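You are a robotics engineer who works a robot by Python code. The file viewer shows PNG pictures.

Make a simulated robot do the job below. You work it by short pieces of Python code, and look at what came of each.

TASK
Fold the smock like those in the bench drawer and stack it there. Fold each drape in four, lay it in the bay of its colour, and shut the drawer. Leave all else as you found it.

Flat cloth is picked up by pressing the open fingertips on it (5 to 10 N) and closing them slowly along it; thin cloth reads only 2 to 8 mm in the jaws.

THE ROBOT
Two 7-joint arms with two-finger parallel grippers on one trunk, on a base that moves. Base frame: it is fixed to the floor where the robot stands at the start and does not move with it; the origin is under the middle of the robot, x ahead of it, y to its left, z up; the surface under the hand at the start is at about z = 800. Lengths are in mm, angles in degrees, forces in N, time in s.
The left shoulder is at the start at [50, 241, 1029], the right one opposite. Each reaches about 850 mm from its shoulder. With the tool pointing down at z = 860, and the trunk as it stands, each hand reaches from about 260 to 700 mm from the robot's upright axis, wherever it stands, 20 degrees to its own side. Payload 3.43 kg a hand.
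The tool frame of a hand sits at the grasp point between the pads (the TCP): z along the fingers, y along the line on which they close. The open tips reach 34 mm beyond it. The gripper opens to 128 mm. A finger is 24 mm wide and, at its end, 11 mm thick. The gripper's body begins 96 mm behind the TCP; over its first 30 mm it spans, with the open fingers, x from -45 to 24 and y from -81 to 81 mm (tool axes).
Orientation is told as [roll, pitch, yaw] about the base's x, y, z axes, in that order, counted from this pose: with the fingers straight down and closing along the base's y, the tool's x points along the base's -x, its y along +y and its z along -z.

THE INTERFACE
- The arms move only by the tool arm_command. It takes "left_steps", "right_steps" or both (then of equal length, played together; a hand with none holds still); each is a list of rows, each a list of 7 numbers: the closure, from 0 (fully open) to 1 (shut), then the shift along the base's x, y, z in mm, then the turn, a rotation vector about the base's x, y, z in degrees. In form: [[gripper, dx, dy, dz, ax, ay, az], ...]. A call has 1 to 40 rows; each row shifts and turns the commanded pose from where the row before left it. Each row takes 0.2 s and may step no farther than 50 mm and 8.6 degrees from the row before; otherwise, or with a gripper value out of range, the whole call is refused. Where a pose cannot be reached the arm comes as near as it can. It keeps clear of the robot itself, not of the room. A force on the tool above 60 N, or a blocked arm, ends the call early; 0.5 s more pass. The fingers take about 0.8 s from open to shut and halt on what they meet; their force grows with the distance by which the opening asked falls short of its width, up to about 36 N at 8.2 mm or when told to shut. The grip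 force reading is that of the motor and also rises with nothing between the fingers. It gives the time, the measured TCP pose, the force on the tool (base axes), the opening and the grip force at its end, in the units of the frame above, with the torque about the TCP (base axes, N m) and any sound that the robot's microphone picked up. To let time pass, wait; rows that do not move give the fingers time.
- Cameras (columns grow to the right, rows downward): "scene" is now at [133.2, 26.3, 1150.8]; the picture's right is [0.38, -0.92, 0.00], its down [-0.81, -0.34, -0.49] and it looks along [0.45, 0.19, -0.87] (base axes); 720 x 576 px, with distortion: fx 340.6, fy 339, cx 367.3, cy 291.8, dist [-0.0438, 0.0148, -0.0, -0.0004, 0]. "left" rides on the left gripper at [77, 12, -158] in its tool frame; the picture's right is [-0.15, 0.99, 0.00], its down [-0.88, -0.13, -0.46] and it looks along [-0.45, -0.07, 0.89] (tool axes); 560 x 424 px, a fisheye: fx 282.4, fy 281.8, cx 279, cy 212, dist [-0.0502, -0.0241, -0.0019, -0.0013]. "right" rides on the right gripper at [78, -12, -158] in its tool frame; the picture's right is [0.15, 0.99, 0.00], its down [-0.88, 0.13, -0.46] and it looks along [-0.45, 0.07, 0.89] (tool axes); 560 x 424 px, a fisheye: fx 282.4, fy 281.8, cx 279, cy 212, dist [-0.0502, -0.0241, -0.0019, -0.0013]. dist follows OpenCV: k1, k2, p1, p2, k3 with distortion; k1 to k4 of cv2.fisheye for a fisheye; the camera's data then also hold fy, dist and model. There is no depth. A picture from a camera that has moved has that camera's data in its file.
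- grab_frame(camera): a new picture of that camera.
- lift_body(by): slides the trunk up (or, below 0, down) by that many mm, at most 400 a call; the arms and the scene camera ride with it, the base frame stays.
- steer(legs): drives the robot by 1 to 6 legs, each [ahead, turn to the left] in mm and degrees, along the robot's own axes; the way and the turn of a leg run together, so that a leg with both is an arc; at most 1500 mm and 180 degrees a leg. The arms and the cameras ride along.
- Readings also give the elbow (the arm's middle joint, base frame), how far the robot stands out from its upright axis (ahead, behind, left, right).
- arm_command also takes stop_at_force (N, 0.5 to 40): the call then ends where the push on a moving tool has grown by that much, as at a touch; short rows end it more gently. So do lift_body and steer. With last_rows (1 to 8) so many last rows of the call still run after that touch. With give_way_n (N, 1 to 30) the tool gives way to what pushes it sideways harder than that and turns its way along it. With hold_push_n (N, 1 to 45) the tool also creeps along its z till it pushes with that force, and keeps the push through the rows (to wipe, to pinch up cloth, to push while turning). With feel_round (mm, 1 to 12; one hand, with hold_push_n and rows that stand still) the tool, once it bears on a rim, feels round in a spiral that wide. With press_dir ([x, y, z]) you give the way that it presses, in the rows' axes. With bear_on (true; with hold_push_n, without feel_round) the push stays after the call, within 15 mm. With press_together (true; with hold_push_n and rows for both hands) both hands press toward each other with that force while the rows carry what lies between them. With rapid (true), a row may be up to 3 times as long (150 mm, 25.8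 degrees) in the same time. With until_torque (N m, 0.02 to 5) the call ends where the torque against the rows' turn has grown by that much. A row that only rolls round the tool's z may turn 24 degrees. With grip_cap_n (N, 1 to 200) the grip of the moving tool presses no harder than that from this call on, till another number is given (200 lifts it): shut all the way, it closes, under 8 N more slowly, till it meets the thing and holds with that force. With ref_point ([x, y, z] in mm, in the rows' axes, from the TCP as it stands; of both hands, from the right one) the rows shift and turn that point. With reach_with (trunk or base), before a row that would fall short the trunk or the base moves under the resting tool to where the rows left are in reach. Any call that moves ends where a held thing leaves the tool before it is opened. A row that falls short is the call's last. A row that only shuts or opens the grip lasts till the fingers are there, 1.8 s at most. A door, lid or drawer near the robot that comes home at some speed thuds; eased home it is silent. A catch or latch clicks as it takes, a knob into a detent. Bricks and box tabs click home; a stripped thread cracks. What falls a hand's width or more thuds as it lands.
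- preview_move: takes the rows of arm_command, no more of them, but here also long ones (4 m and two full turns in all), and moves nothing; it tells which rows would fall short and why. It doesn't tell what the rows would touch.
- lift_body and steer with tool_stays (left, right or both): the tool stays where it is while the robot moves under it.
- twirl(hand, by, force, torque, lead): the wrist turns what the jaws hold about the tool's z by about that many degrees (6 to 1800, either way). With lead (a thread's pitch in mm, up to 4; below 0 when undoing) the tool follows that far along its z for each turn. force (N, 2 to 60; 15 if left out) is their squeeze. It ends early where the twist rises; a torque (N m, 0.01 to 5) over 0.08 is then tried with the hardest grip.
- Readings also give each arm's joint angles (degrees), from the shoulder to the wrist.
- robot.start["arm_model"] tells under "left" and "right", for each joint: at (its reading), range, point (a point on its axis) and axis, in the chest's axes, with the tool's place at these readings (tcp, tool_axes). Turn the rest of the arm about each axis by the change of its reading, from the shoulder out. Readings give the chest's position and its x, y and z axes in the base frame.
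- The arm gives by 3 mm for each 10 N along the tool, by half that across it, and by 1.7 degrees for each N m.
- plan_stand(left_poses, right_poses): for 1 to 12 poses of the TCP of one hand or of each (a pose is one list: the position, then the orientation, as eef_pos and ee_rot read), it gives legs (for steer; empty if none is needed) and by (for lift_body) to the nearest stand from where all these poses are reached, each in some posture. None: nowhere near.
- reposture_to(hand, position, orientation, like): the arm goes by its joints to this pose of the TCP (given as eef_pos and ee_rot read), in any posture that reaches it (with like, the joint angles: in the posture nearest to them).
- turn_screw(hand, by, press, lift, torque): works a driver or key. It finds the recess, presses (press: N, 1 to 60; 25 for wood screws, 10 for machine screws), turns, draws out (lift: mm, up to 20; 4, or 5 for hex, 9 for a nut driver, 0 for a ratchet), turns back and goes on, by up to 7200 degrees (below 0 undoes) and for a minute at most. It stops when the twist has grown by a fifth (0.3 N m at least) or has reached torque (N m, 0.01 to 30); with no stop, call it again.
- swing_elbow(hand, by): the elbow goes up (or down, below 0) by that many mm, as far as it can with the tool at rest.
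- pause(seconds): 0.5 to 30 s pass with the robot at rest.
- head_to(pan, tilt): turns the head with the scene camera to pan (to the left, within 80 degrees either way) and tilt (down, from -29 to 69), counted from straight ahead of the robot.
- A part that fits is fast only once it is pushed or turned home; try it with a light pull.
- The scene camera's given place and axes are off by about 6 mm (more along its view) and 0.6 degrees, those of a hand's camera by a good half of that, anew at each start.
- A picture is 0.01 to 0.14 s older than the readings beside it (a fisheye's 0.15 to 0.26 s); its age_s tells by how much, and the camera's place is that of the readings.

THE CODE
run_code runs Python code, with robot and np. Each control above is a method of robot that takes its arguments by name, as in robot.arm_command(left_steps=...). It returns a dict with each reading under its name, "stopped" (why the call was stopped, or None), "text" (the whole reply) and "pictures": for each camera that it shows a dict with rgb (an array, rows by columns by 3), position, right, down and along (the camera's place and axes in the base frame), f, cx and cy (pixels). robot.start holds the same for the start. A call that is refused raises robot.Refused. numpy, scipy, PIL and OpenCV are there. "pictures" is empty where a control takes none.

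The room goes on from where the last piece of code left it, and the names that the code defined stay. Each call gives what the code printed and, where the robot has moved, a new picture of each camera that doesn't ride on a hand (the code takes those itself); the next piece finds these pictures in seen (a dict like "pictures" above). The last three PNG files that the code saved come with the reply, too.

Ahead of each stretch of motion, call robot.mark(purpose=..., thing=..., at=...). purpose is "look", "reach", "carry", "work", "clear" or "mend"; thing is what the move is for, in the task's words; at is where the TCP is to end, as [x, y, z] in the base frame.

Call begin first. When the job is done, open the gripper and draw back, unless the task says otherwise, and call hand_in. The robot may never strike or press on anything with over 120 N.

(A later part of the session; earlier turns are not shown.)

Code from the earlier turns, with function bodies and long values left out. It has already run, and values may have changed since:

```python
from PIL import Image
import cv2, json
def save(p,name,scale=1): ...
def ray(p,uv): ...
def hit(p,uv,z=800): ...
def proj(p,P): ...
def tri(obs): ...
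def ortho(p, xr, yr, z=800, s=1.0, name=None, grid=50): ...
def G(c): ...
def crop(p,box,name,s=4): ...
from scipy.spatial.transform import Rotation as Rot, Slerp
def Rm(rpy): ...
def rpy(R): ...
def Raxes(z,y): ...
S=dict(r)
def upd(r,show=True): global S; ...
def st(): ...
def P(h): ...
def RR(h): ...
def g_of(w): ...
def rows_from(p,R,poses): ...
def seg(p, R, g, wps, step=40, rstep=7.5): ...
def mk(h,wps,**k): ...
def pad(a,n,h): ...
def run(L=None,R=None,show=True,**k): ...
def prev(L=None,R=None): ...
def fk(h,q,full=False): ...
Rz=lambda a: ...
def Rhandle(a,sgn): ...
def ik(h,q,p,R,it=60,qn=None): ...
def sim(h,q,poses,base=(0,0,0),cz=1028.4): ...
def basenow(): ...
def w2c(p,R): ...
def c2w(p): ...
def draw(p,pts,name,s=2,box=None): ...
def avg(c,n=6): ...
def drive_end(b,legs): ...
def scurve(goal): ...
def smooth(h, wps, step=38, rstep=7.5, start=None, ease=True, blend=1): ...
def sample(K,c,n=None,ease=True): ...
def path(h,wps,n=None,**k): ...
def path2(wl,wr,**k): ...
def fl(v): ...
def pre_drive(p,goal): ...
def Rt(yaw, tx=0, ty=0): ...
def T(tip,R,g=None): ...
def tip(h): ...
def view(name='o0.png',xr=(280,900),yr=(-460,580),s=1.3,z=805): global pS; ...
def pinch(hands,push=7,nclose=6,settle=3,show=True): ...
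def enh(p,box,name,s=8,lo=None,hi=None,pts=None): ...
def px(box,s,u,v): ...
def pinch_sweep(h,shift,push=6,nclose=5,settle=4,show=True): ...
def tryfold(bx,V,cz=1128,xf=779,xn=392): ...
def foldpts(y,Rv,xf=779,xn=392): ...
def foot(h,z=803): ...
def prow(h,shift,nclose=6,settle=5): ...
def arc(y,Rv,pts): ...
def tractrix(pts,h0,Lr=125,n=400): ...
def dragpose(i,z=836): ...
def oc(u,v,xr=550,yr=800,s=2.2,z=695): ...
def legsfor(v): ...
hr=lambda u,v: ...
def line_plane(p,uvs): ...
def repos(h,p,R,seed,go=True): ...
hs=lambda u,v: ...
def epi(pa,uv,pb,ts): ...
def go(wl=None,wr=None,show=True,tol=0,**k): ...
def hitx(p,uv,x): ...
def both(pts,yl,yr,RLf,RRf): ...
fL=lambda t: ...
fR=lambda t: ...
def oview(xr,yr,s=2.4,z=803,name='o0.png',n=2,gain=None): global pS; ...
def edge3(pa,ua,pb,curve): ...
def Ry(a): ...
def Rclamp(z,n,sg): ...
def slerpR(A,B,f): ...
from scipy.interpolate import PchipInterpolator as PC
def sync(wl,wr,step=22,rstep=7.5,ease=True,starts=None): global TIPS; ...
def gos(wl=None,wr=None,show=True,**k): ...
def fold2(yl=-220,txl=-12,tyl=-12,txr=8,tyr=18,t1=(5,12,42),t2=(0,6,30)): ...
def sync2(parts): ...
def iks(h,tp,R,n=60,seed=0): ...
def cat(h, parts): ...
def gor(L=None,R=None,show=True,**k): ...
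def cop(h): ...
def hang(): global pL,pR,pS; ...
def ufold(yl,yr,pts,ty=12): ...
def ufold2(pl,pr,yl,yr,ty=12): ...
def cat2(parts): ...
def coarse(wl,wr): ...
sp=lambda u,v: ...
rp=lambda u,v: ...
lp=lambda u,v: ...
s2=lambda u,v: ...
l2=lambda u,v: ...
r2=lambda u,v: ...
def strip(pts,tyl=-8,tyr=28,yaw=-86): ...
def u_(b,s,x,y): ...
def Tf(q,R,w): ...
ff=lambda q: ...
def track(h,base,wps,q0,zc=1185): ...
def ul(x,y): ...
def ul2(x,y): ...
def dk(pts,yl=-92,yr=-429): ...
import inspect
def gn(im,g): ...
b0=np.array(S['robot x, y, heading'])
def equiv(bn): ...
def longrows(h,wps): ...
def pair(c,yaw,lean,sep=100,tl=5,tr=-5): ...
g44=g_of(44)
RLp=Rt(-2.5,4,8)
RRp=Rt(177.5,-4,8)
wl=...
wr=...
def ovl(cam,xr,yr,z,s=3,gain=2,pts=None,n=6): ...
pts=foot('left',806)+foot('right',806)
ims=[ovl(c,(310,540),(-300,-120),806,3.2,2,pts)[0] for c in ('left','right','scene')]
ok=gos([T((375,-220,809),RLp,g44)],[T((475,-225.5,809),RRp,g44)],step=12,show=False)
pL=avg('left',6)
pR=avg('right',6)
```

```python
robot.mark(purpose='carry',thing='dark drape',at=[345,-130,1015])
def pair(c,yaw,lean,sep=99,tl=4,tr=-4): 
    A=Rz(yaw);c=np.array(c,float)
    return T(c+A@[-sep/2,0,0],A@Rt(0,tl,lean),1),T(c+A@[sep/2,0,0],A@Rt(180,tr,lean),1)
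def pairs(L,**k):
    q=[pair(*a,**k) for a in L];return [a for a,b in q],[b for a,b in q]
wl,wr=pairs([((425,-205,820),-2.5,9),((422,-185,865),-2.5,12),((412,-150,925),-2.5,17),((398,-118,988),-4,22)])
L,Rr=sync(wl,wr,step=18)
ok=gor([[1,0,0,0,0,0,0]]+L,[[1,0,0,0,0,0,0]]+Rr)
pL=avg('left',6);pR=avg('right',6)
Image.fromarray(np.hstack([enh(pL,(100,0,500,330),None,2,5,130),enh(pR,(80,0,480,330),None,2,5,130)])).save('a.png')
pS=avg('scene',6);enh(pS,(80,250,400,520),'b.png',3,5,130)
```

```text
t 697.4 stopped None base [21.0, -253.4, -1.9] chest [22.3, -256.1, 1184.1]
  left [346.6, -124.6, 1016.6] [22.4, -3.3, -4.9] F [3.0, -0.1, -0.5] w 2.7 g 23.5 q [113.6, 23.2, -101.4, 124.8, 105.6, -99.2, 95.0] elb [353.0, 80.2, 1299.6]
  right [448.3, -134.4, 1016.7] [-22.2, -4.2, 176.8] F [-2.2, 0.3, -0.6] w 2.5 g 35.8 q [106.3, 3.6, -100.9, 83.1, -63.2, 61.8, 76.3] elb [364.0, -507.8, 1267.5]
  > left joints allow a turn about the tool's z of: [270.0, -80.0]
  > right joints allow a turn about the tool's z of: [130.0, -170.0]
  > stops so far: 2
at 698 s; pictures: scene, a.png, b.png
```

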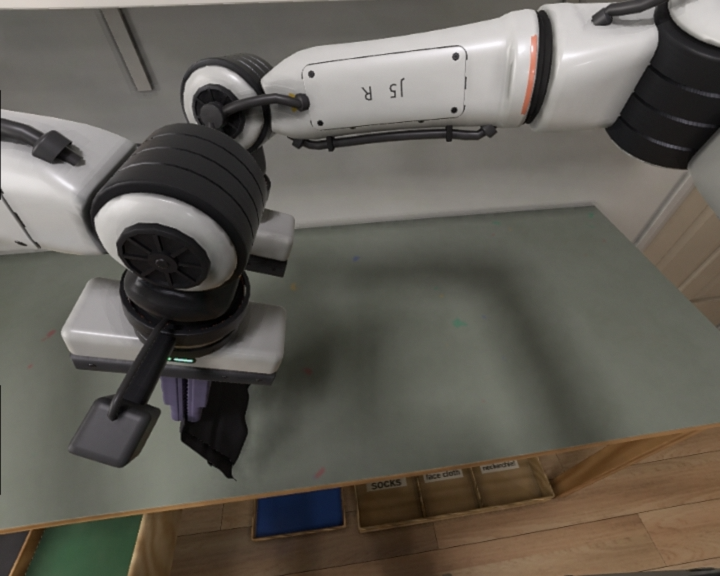

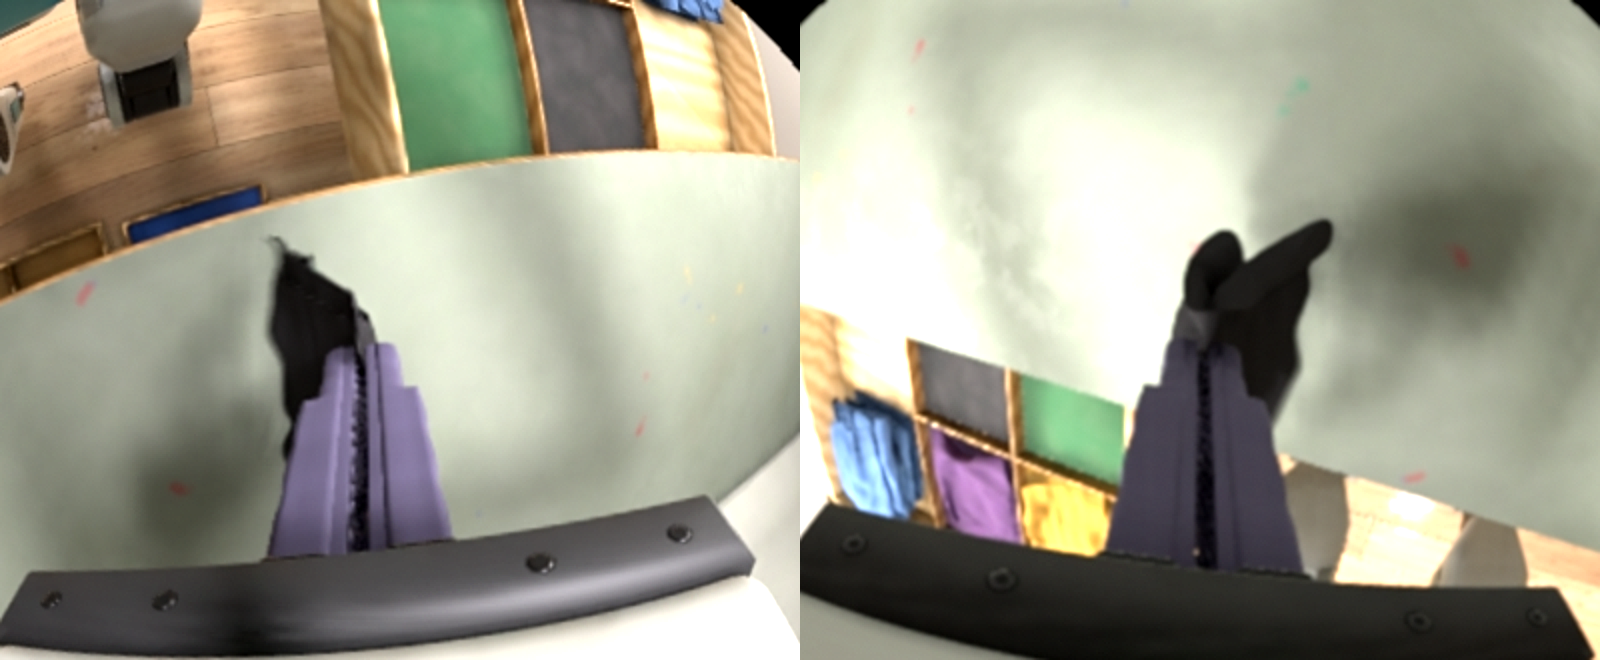

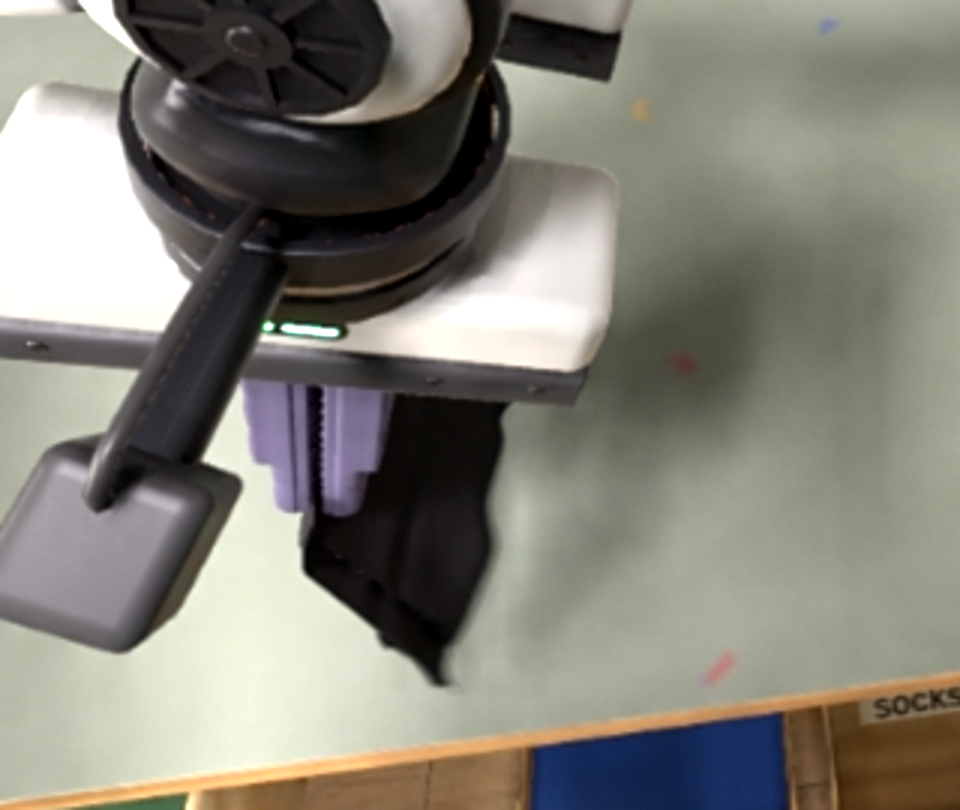

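```python
pL0,pR0=pL,pR
robot.mark(purpose='carry',thing='dark drape',at=[5,85,1015])
r=robot.steer(legs=[[-20,70]]);upd(r)
pS=avg('scene',4);Image.fromarray(ortho(pS,(-200,420),(0,620),670,1.4)).save('a.png')
pL=avg('left',4);pR=avg('right',4)
Image.fromarray(np.hstack([pL['rgb'],pR['rgb']])).save('b.png')
```

```text
t 701.6 stopped None base [6.4, -269.3, 66.3] chest [6.7, -265.9, 1185.0]
  left [6.9, 82.4, 1017.2] [22.4, -3.3, 62.9] F [1.0, 3.0, 0.9] w 2.7 g 23.3 q [113.5, 23.2, -101.4, 124.7, 105.5, -99.2, 95.0] elb [-181.0, 166.6, 1299.3]
  right [54.9, 174.7, 1016.6] [-22.2, -4.3, -115.5] F [-0.6, -3.0, -0.2] w 2.4 g 35.8 q [106.2, 3.5, -100.9, 82.9, -63.2, 61.8, 76.2] elb [368.6, -46.5, 1268.0]
  > stops so far: 2
at 703 s; pictures: scene, a.png, b.png
```

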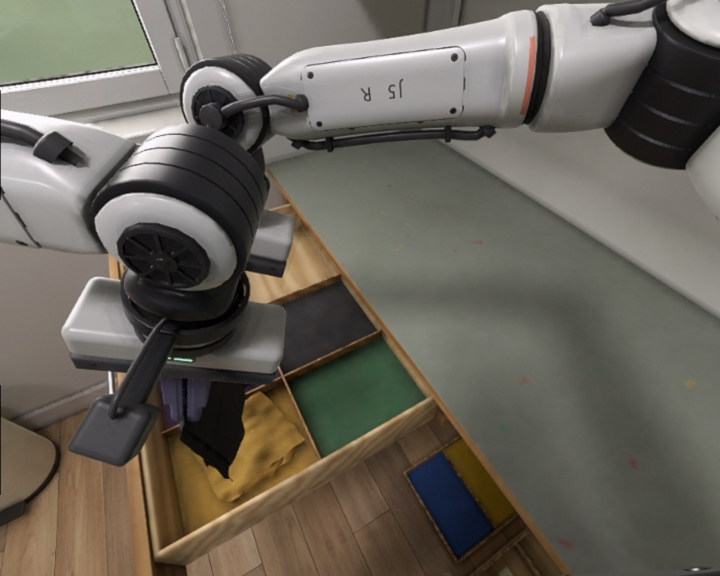

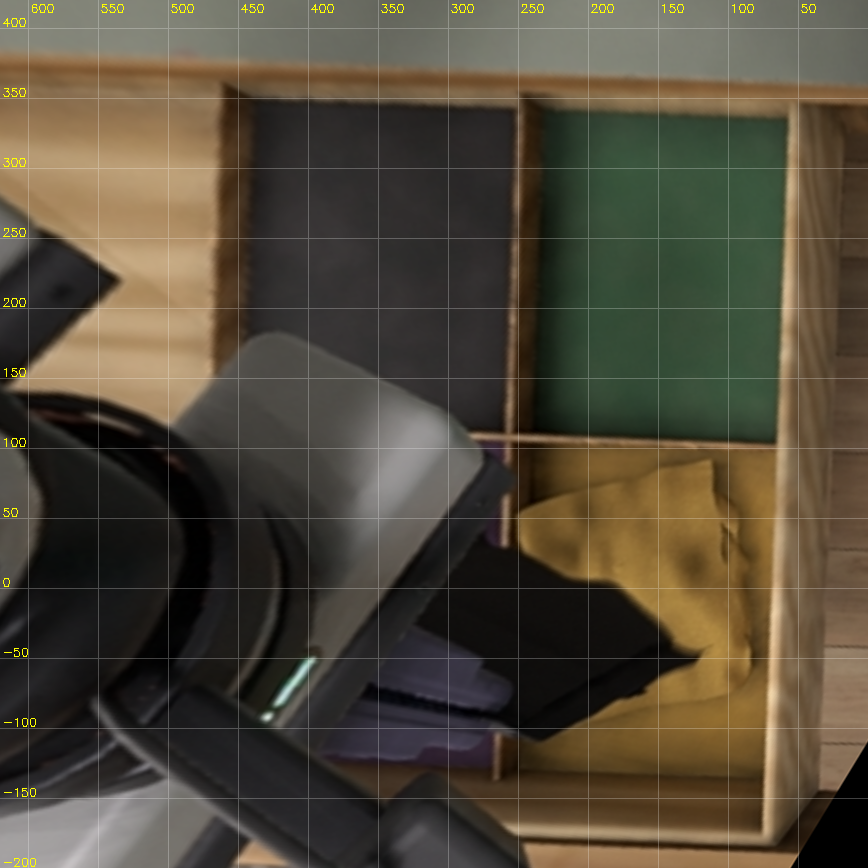

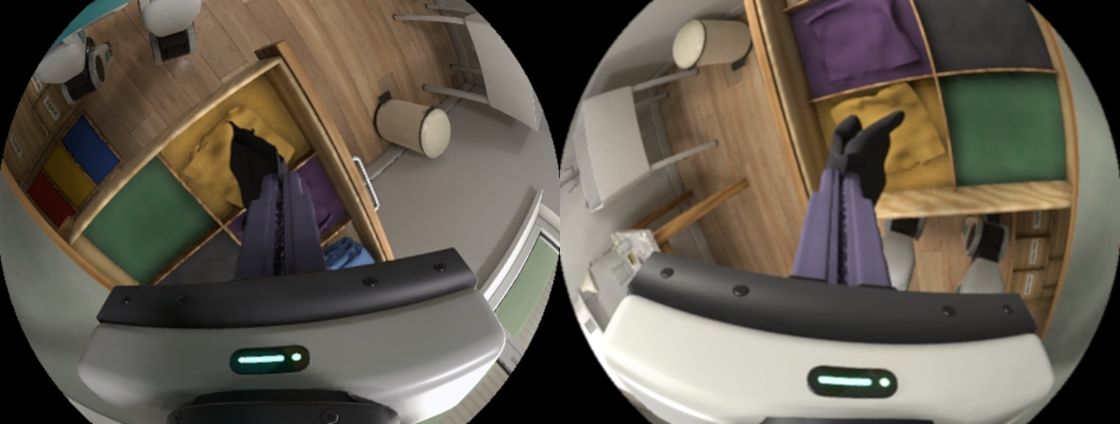

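```python
a=ortho(pS,(60,400),(100,520),801,1.6);b=ortho(pS,(60,400),(100,520),685,1.6);c=ortho(pR,(60,400),(100,520),685,1.6)
Image.fromarray(np.hstack([a,b,c])).save('a.png')
Image.fromarray(np.hstack([enh(pS,(170,370,290,500),None,6,5,130),enh(pL,(200,100,320,230),None,6,5,130),enh(pR,(240,90,360,220),None,6,5,130)])).save('b.png')
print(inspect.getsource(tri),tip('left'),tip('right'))
```

```text
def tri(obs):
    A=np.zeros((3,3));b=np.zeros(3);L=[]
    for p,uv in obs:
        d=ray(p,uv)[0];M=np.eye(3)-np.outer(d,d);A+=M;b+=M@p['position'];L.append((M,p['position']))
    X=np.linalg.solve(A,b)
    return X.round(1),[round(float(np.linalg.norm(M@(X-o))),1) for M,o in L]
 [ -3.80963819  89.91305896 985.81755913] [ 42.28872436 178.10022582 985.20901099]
at 703 s; pictures: none, as the robot has not moved
```

View a.png

```text
The path a.png is not an absolute path, it should start with `/`. Maybe you meant /a.png?
```

```python
Image.fromarray(np.hstack([a,b,c])).save('m1.png')
Image.fromarray(np.hstack([enh(pS,(170,370,290,500),None,5,5,130),enh(pL,(200,100,320,230),None,5,5,130),enh(pR,(240,90,360,220),None,5,5,130)])).save('m2.png')
import os;print(os.getcwd())
```

```text
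/workdir/runs/start0
at 703 s; pictures: m2.png
```

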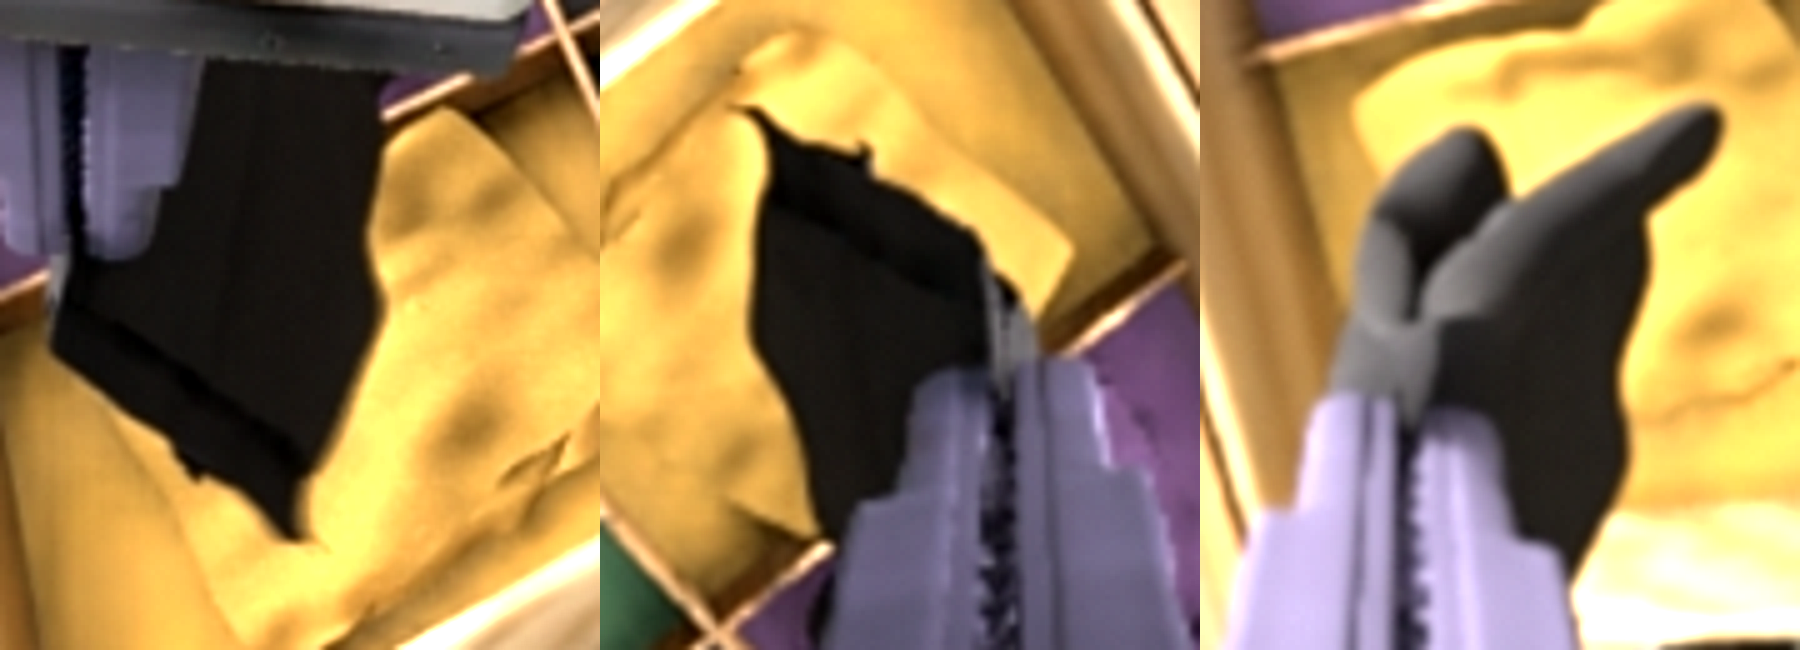

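```python
Image.fromarray(np.hstack([a,b,c])).resize((1800,486)).save('m1.png')
cL=tri([(pS,(230.6,477.6)),(pL,(229,121.6))]);print(cL)
c0=(tip('left')+tip('right'))/2;A=Rz(-64)
print(A@(cL[0]-c0))
for z in (820,835,850):
    print(z,[ (A@(q-c0)).round() for q in hit(pR,[(240+515/5,90+110/5),(240+270/5,90+135/5)],z)])
```

```text
(array([-24.2,  75.6, 785.7]), [0.6, 0.6])
[ -71.53818476   13.4394159  -199.81328506]
820 [array([  89.,  -12., -166.]), array([  68.,   49., -166.])]
835 [array([  91.,  -14., -151.]), array([  71.,   44., -151.])]
850 [array([  93.,  -16., -136.]), array([  74.,   39., -136.])]
at 703 s; pictures: m1.png
```

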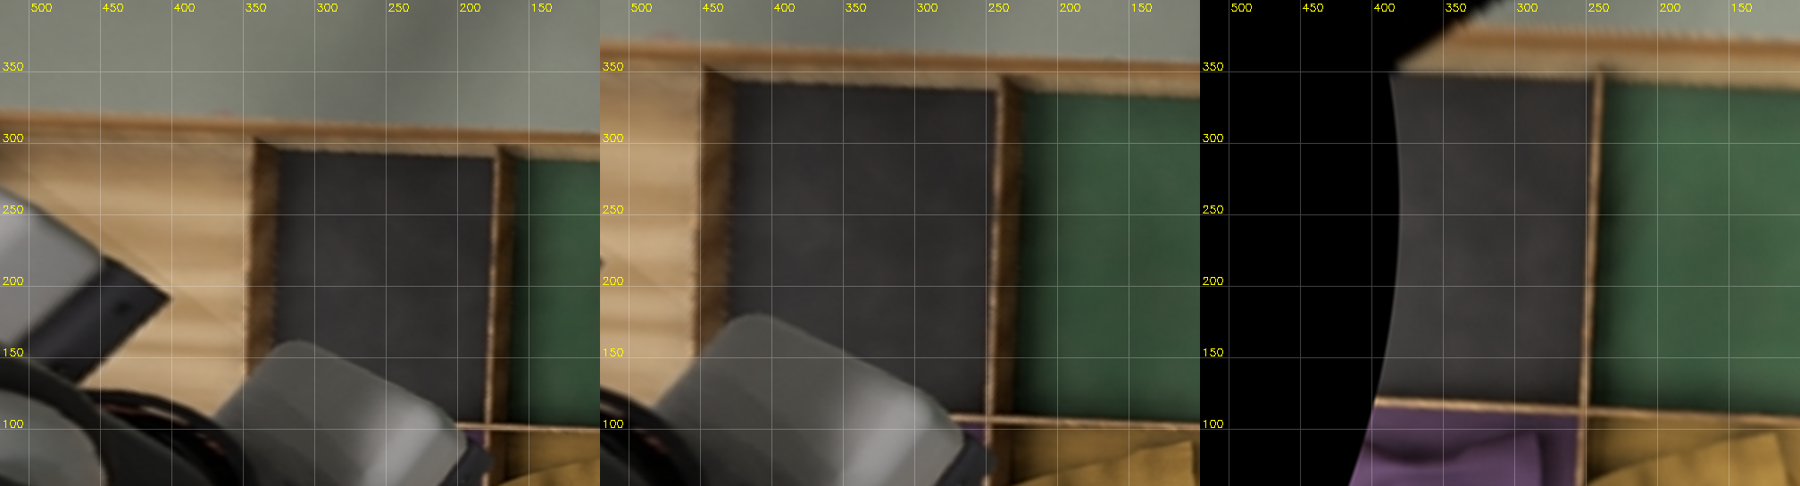

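```python
def dense(L,n=16,sep=98):
    X=np.array([list(a[0])+list(a[1:]) for a in L],float);d=np.r_[0,np.cumsum(np.linalg.norm(np.diff(X[:,:3],axis=0),axis=1)+1)]
    Y=PC(d,X)(np.linspace(0,d[-1],n+1))[1:]
    q=[pair(y[:3],y[3],y[4],sep,y[5],y[6]) for y in Y];return [a for a,b in q],[b for a,b in q]
robot.mark(purpose='carry',thing='dark drape',at=[158,385,885])
wl,wr=dense([(c0,63,22,4,-4),((90,232,975),38,27,4,-4),((168,338,935),10,35,6,-2),((207,405,862),-2.5,42,7,-1)])
ok=gos(wl,wr,step=24)
pS=avg('scene',6);pL=avg('left',6);pR=avg('right',6)
enh(pS,(200,200,460,420),'m1.png',4,5,130)
Image.fromarray(np.hstack([enh(pL,(60,0,500,330),None,2,5,150),enh(pR,(60,0,500,330),None,2,5,150)])).save('m2.png');print(tip('left'),tip('right'))
```

```text
t 707.0 stopped None base [6.4, -269.3, 66.3] chest [6.2, -266.0, 1186.8]
  left [153.1, 385.3, 885.1] [42.0, -6.5, -4.9] F [0.3, -0.5, 0.2] w 2.7 g 24.1 q [94.1, 17.5, -120.6, 81.2, 50.0, -57.9, 17.8] elb [-142.0, 182.3, 1197.6]
  right [254.2, 380.5, 886.9] [-42.0, -0.8, 178.2] F [-0.4, -0.5, 0.3] w 2.4 g 36.2 q [92.1, 0.6, -122.7, 57.2, -106.3, 31.4, 146.0] elb [357.0, -29.1, 1186.9]
  > left joints allow a turn about the tool's z of: [150.0, -170.0]
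  > right joints allow a turn about the tool's z of: [30.0, -150.0]
  > stops so far: 2
[157.89311611 407.72297672 859.99549537] [254.56200133 403.25029578 861.63553885]
at 707 s; pictures: scene, m1.png, m2.png
```

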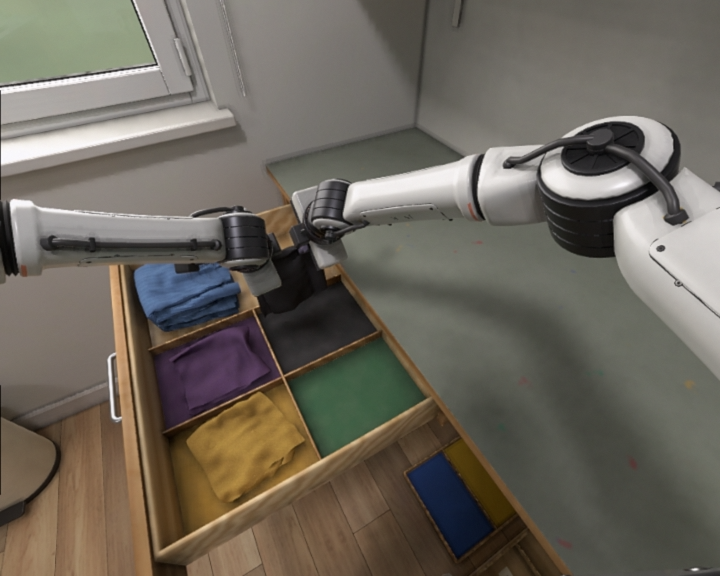

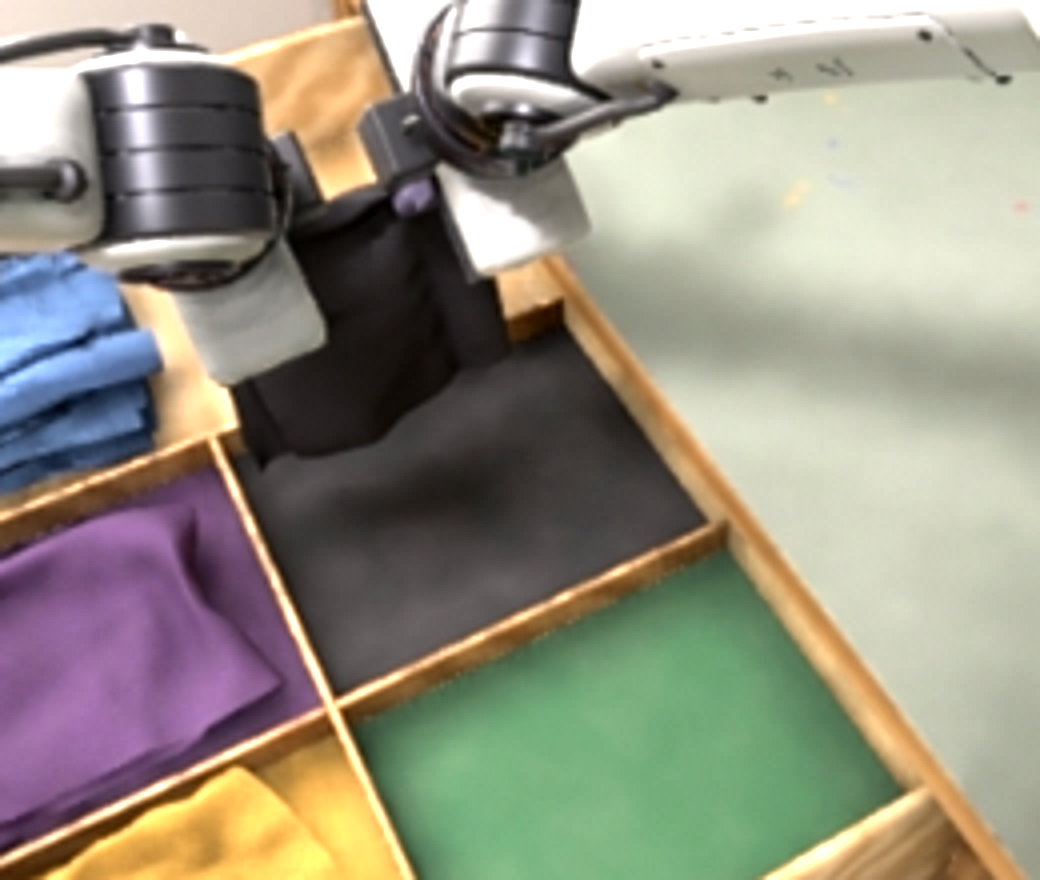

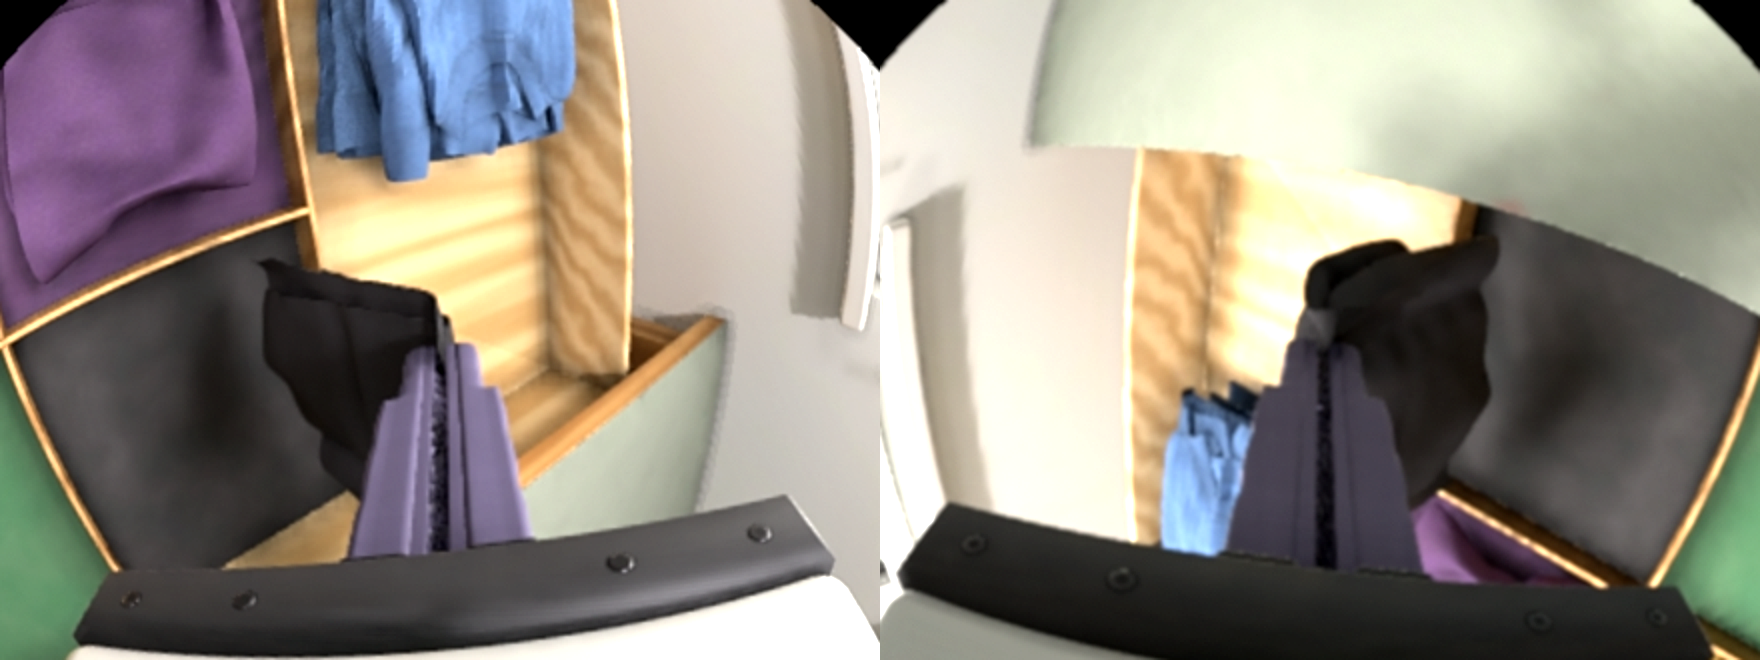

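```python
print(tri([(pS,(265.5,317)),(pL,(190,131))]))
print(tri([(pS,(327,288.8)),(pR,(368.5,121.5))]))
print(tri([(pS,(295,310)),(pL,(191.5,177.5)),(pR,(365,195))]))
for z in (700,715,730): print(z,hit(pR,[(320,121),(368.5,121.5),(365,195)],z).round(),hit(pL,[(190,131),(191.5,177.5),(222,232)],z).round())
Image.fromarray(np.hstack([gn(ortho(p,(60,380),(220,500),zz,2),1.6) for p,zz in ((pL,665),(pL,685),(pR,665))])).save('m1.png')
```

```text
(array([138.5, 420.1, 683. ]), [5.3, 5.3])
(array([299.5, 418.3, 685.8]), [0.5, 0.5])
(array([203.3, 405.9, 678.5]), [2.4, 3.0, 1.4])
700 [[285. 481. 700.]
 [300. 413. 700.]
 [210. 397. 700.]] [[139. 416. 700.]
 [195. 401. 700.]
 [292. 419. 700.]]
715 [[288. 471. 715.]
 [302. 406. 715.]
 [216. 392. 715.]] [[135. 410. 715.]
 [188. 396. 715.]
 [280. 413. 715.]]
730 [[290. 461. 730.]
 [303. 400. 730.]
 [222. 386. 730.]] [[130. 404. 730.]
 [181. 391. 730.]
 [268. 406. 730.]]
at 707 s; pictures: m1.png
```

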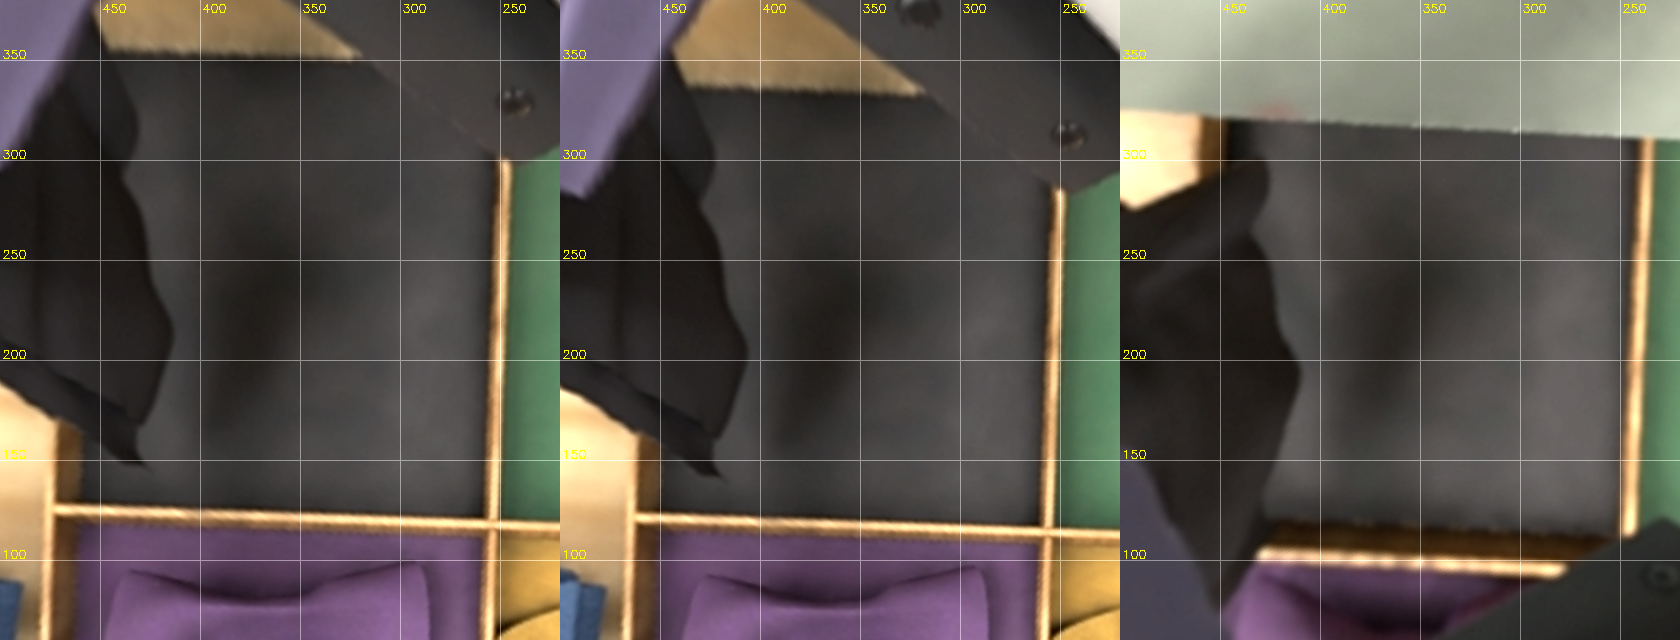

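```python
c1=(tip('left')+tip('right'))/2
robot.mark(purpose='carry',thing='dark drape',at=[158,265,724])
wl0,wr0=dense([(c1,-2.5,42,7,-1),((208,438,862),-2.5,48,7,-1)],n=2)
path=[((208,438,862),-2.5,48,7,-1),((207,418,846),-2.5,46,7,-1),((206,395,826),-2.5,43,7,-1),((205,362,792),-2.5,38,7,-1),((203,326,753),-2.5,32,7,-1),((202,297,719),-2.5,27,7,-1),((202,277,695),-2.5,23,7,-1)]
wl,wr=dense(path,n=14)
L,Rr=cat2([(wl0,wr0,dict(step=12,ease=False)),(wl,wr,dict(step=13))]);print(len(L))
ok=gor(L,Rr)
pS=avg('scene',6);pL=avg('left',6);pR=avg('right',6)
enh(pS,(200,230,460,450),'m1.png',4,5,130)
Image.fromarray(np.hstack([enh(pL,(60,0,500,330),None,2,5,130),enh(pR,(60,0,500,330),None,2,5,130)])).save('m2.png');print(tip('left'),tip('right'))
```

```text
23
t 712.4 stopped None base [6.4, -269.3, 66.3] chest [6.0, -266.6, 1184.3]
  left [147.6, 264.6, 727.6] [23.3, -6.7, -3.9] F [1.1, 0.0, -0.7] w 2.7 g 23.8 q [79.0, 14.4, -121.3, 80.1, 53.8, -52.7, 20.0] elb [-126.7, 174.6, 1115.7]
  right [250.2, 261.2, 727.1] [-23.0, -1.1, 177.6] F [-1.1, 0.8, -0.9] w 2.4 g 36.3 q [77.5, 5.4, -120.0, 62.2, -107.6, 39.5, 142.0] elb [381.0, -48.7, 1110.5]
  > left joints allow a turn about the tool's z of: [150.0, -170.0]
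  > right joints allow a turn about the tool's z of: [30.0, -310.0]
  > stops so far: 2
[152.14956773 277.76960405 696.58608437] [250.15601363 274.49836525 695.80860267]
at 712 s; pictures: scene, m1.png, m2.png
```

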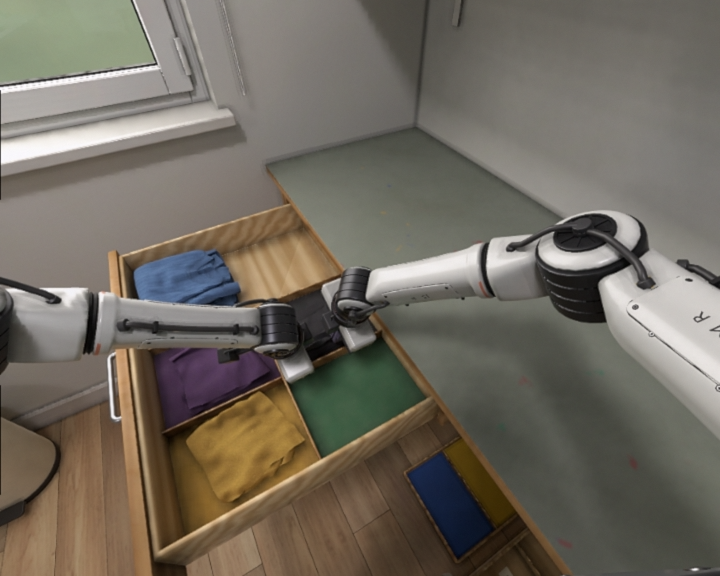

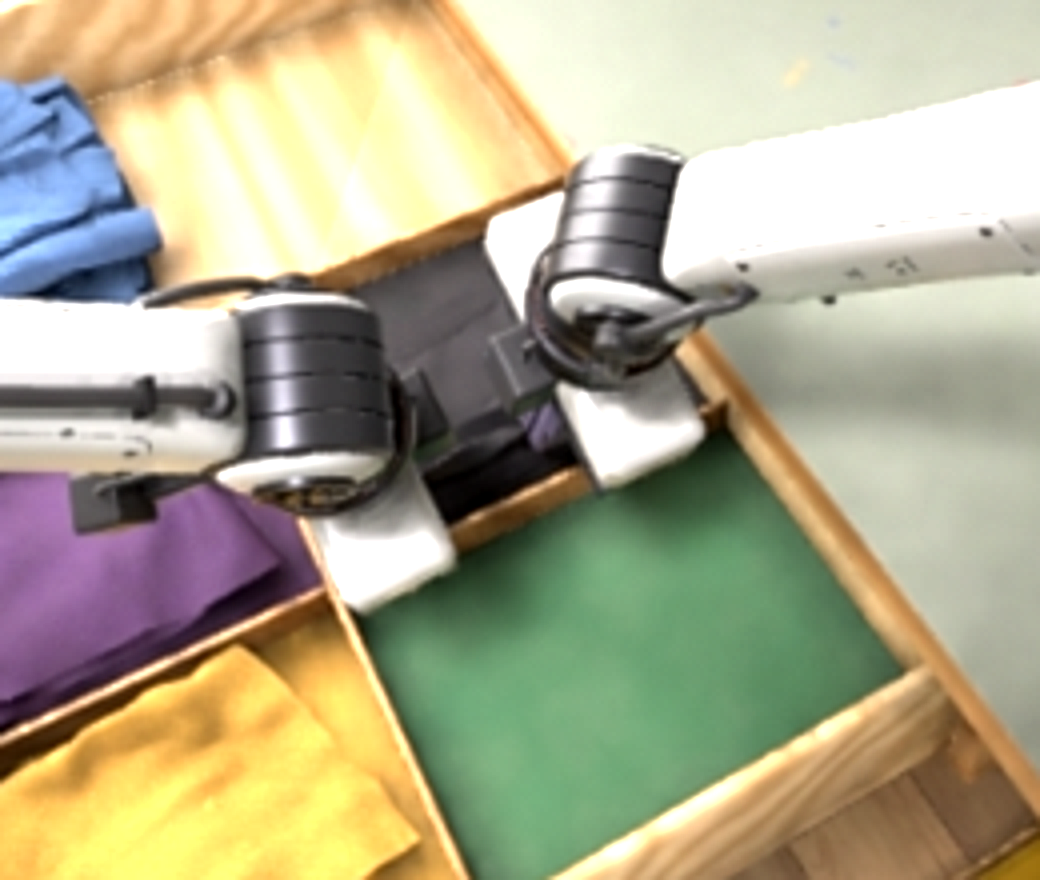

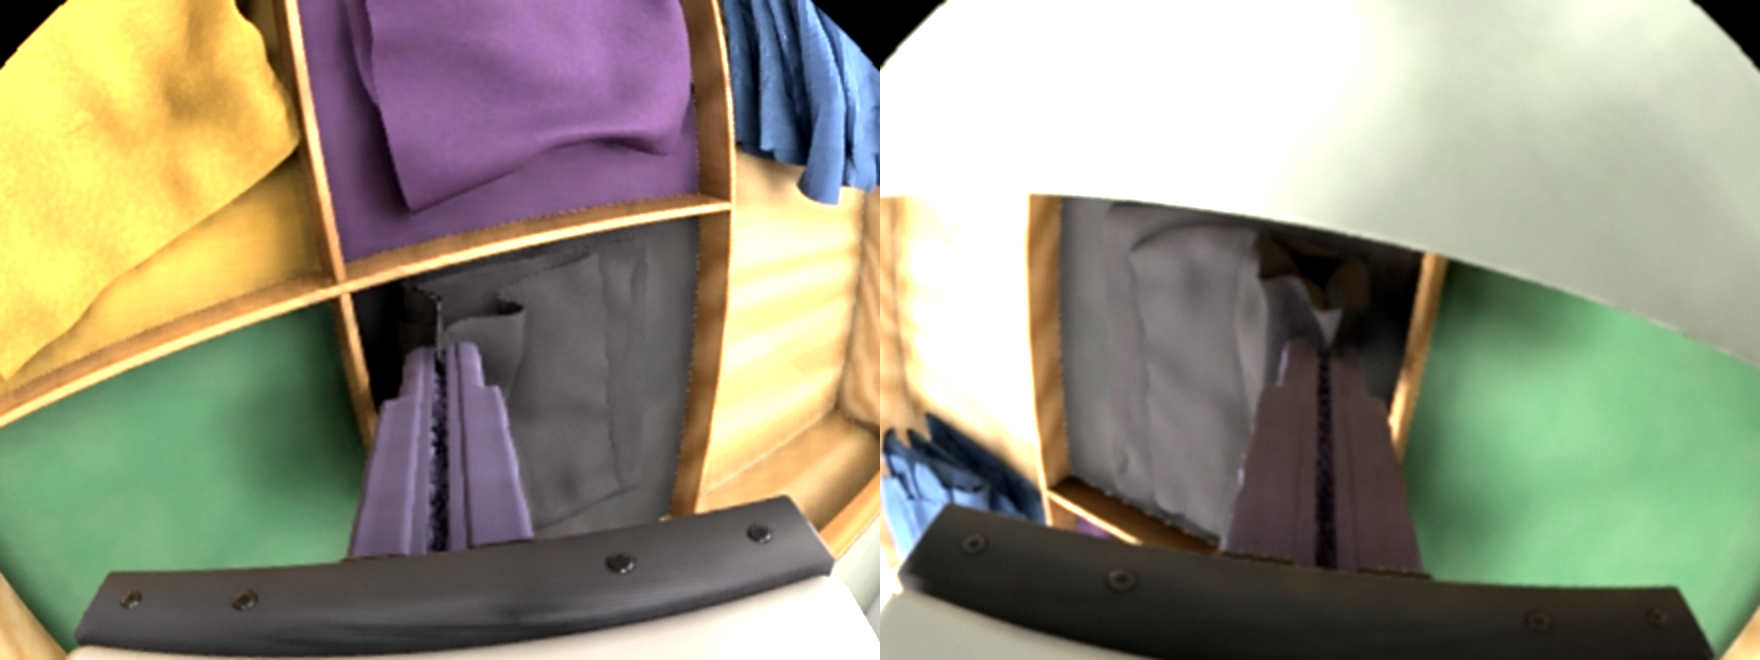

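```python
pL=avg('left',12);pR=avg('right',12)
Image.fromarray(np.hstack([enh(pL,(220,90,430,290),None,4,5,85),enh(pR,(130,80,350,280),None,4,5,85)])).save('m1.png')
Image.fromarray(np.hstack([gn(ortho(p,(90,360),(230,470),zz,3.4),2.6) for p,zz in ((pL,672),(pR,672))])).save('m2.png')
```

```text
at 712 s; pictures: m1.png, m2.png
```

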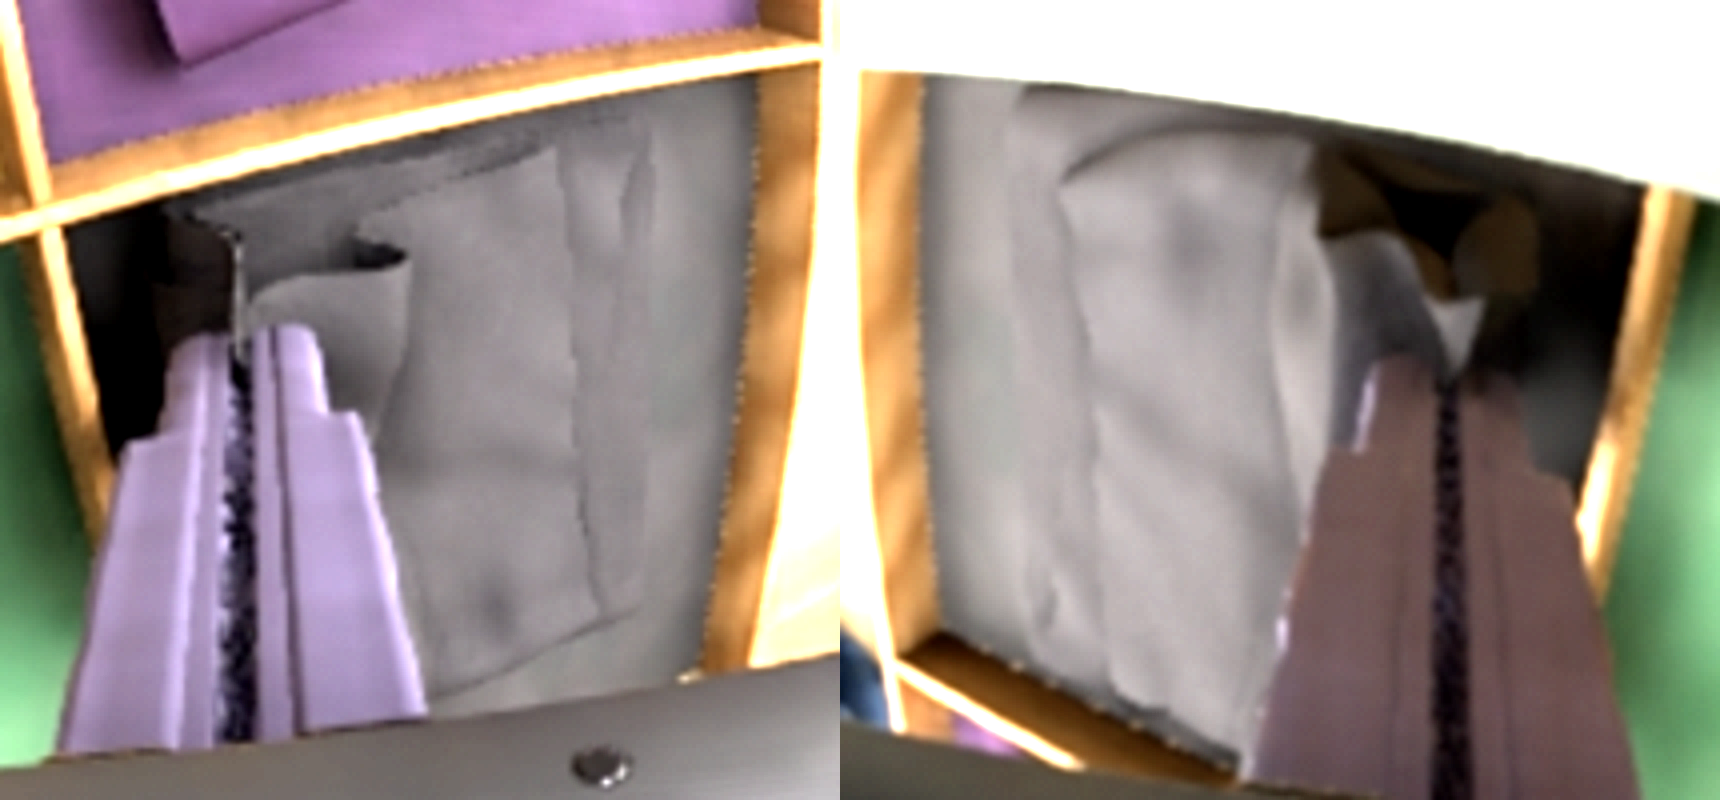

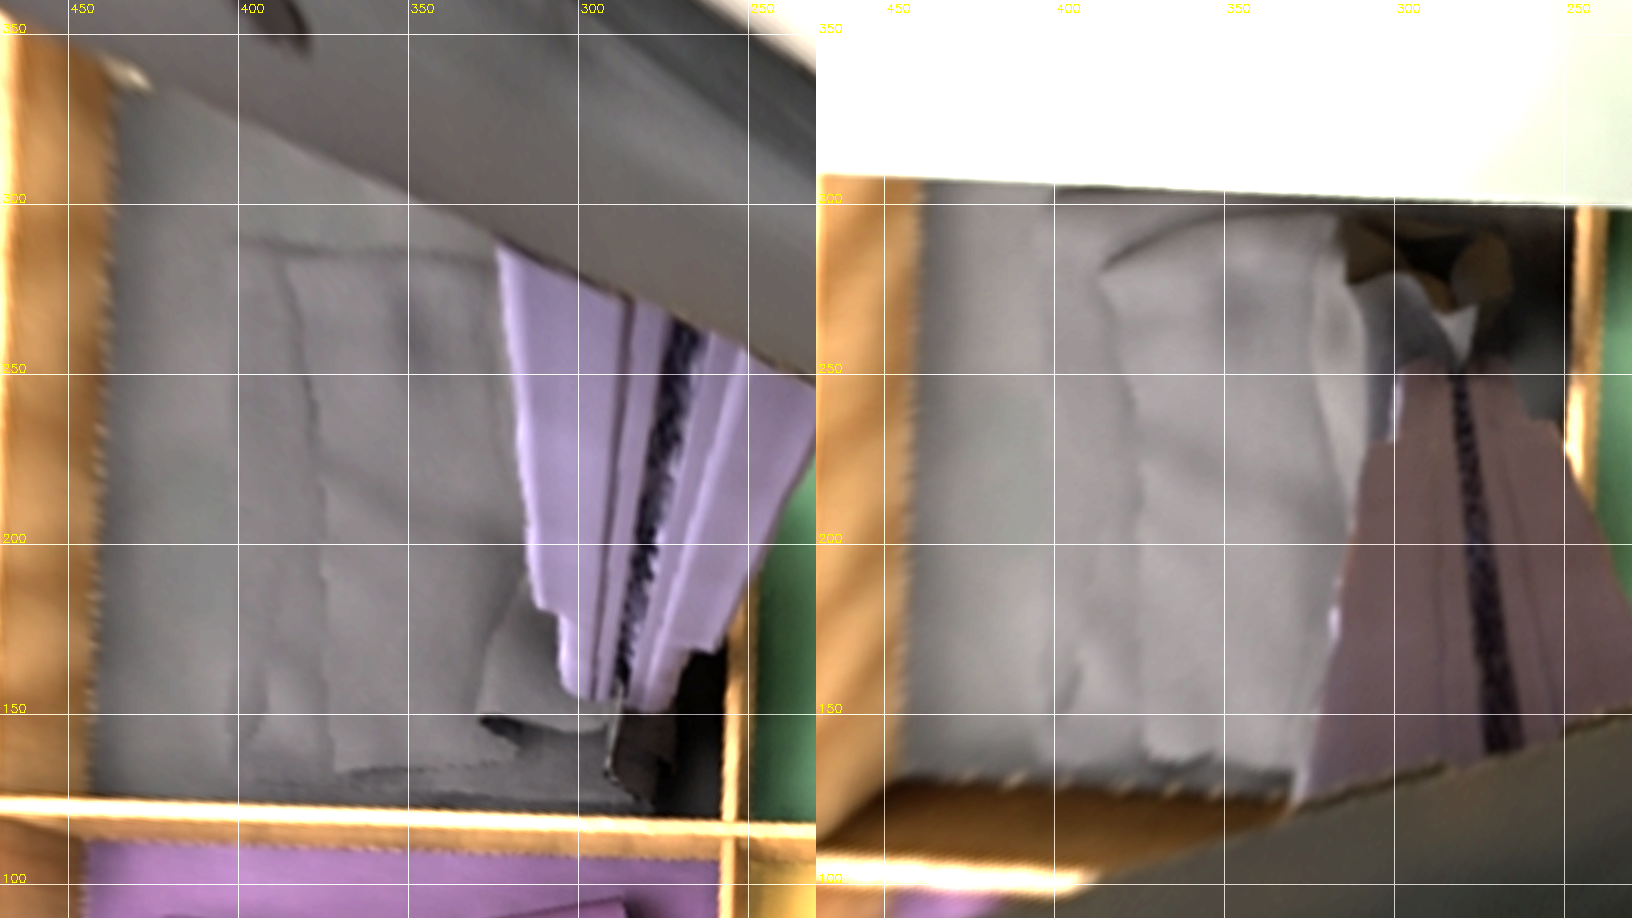

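```python
c1=(tip('left')+tip('right'))/2
robot.mark(purpose='mend',thing='dark drape',at=[158,435,893])
wl,wr=dense([(c1,-2.5,23,7,-1),((204,302,732),-2.5,28,7,-1),((207,348,788),-2.5,35,7,-1),((210,398,842),-2.5,43,7,-1),((212,436,870),-2.5,48,7,-1),((213,458,871),-2.5,51,7,-1)],n=12,sep=99)
ok=gos(wl,wr,step=20)
pS=avg('scene',6);pL=avg('left',8);pR=avg('right',8)
enh(pS,(200,200,400,360),'m1.png',5,5,130)
Image.fromarray(np.hstack([enh(pL,(140,70,360,290),None,4,5,130),enh(pR,(200,70,420,290),None,4,5,130)])).save('m2.png');print(tip('left'),tip('right'))
```

```text
t 716.1 stopped None base [6.4, -269.4, 66.3] chest [5.7, -267.2, 1184.9]
  left [159.9, 435.2, 893.6] [51.3, -6.5, -5.4] F [2.2, 0.1, -1.1] w 2.7 g 23.5 q [91.6, 14.9, -121.5, 72.6, 40.8, -55.8, 20.1] elb [-129.5, 182.6, 1180.9]
  right [263.7, 430.4, 893.7] [-51.0, -1.1, 177.8] F [-2.0, 0.6, -0.6] w 2.4 g 36.6 q [83.5, -3.0, -113.2, 42.4, -117.3, 26.7, 142.4] elb [336.5, -24.4, 1142.2]
  > left joints allow a turn about the tool's z of: [150.0, -170.0]
  > right joints allow a turn about the tool's z of: [60.0, -320.0]
  > stops so far: 2
[164.79295175 461.39040034 872.47840079] [264.30385679 456.81925515 872.30704989]
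at 717 s; pictures: scene, m1.png, m2.png
```

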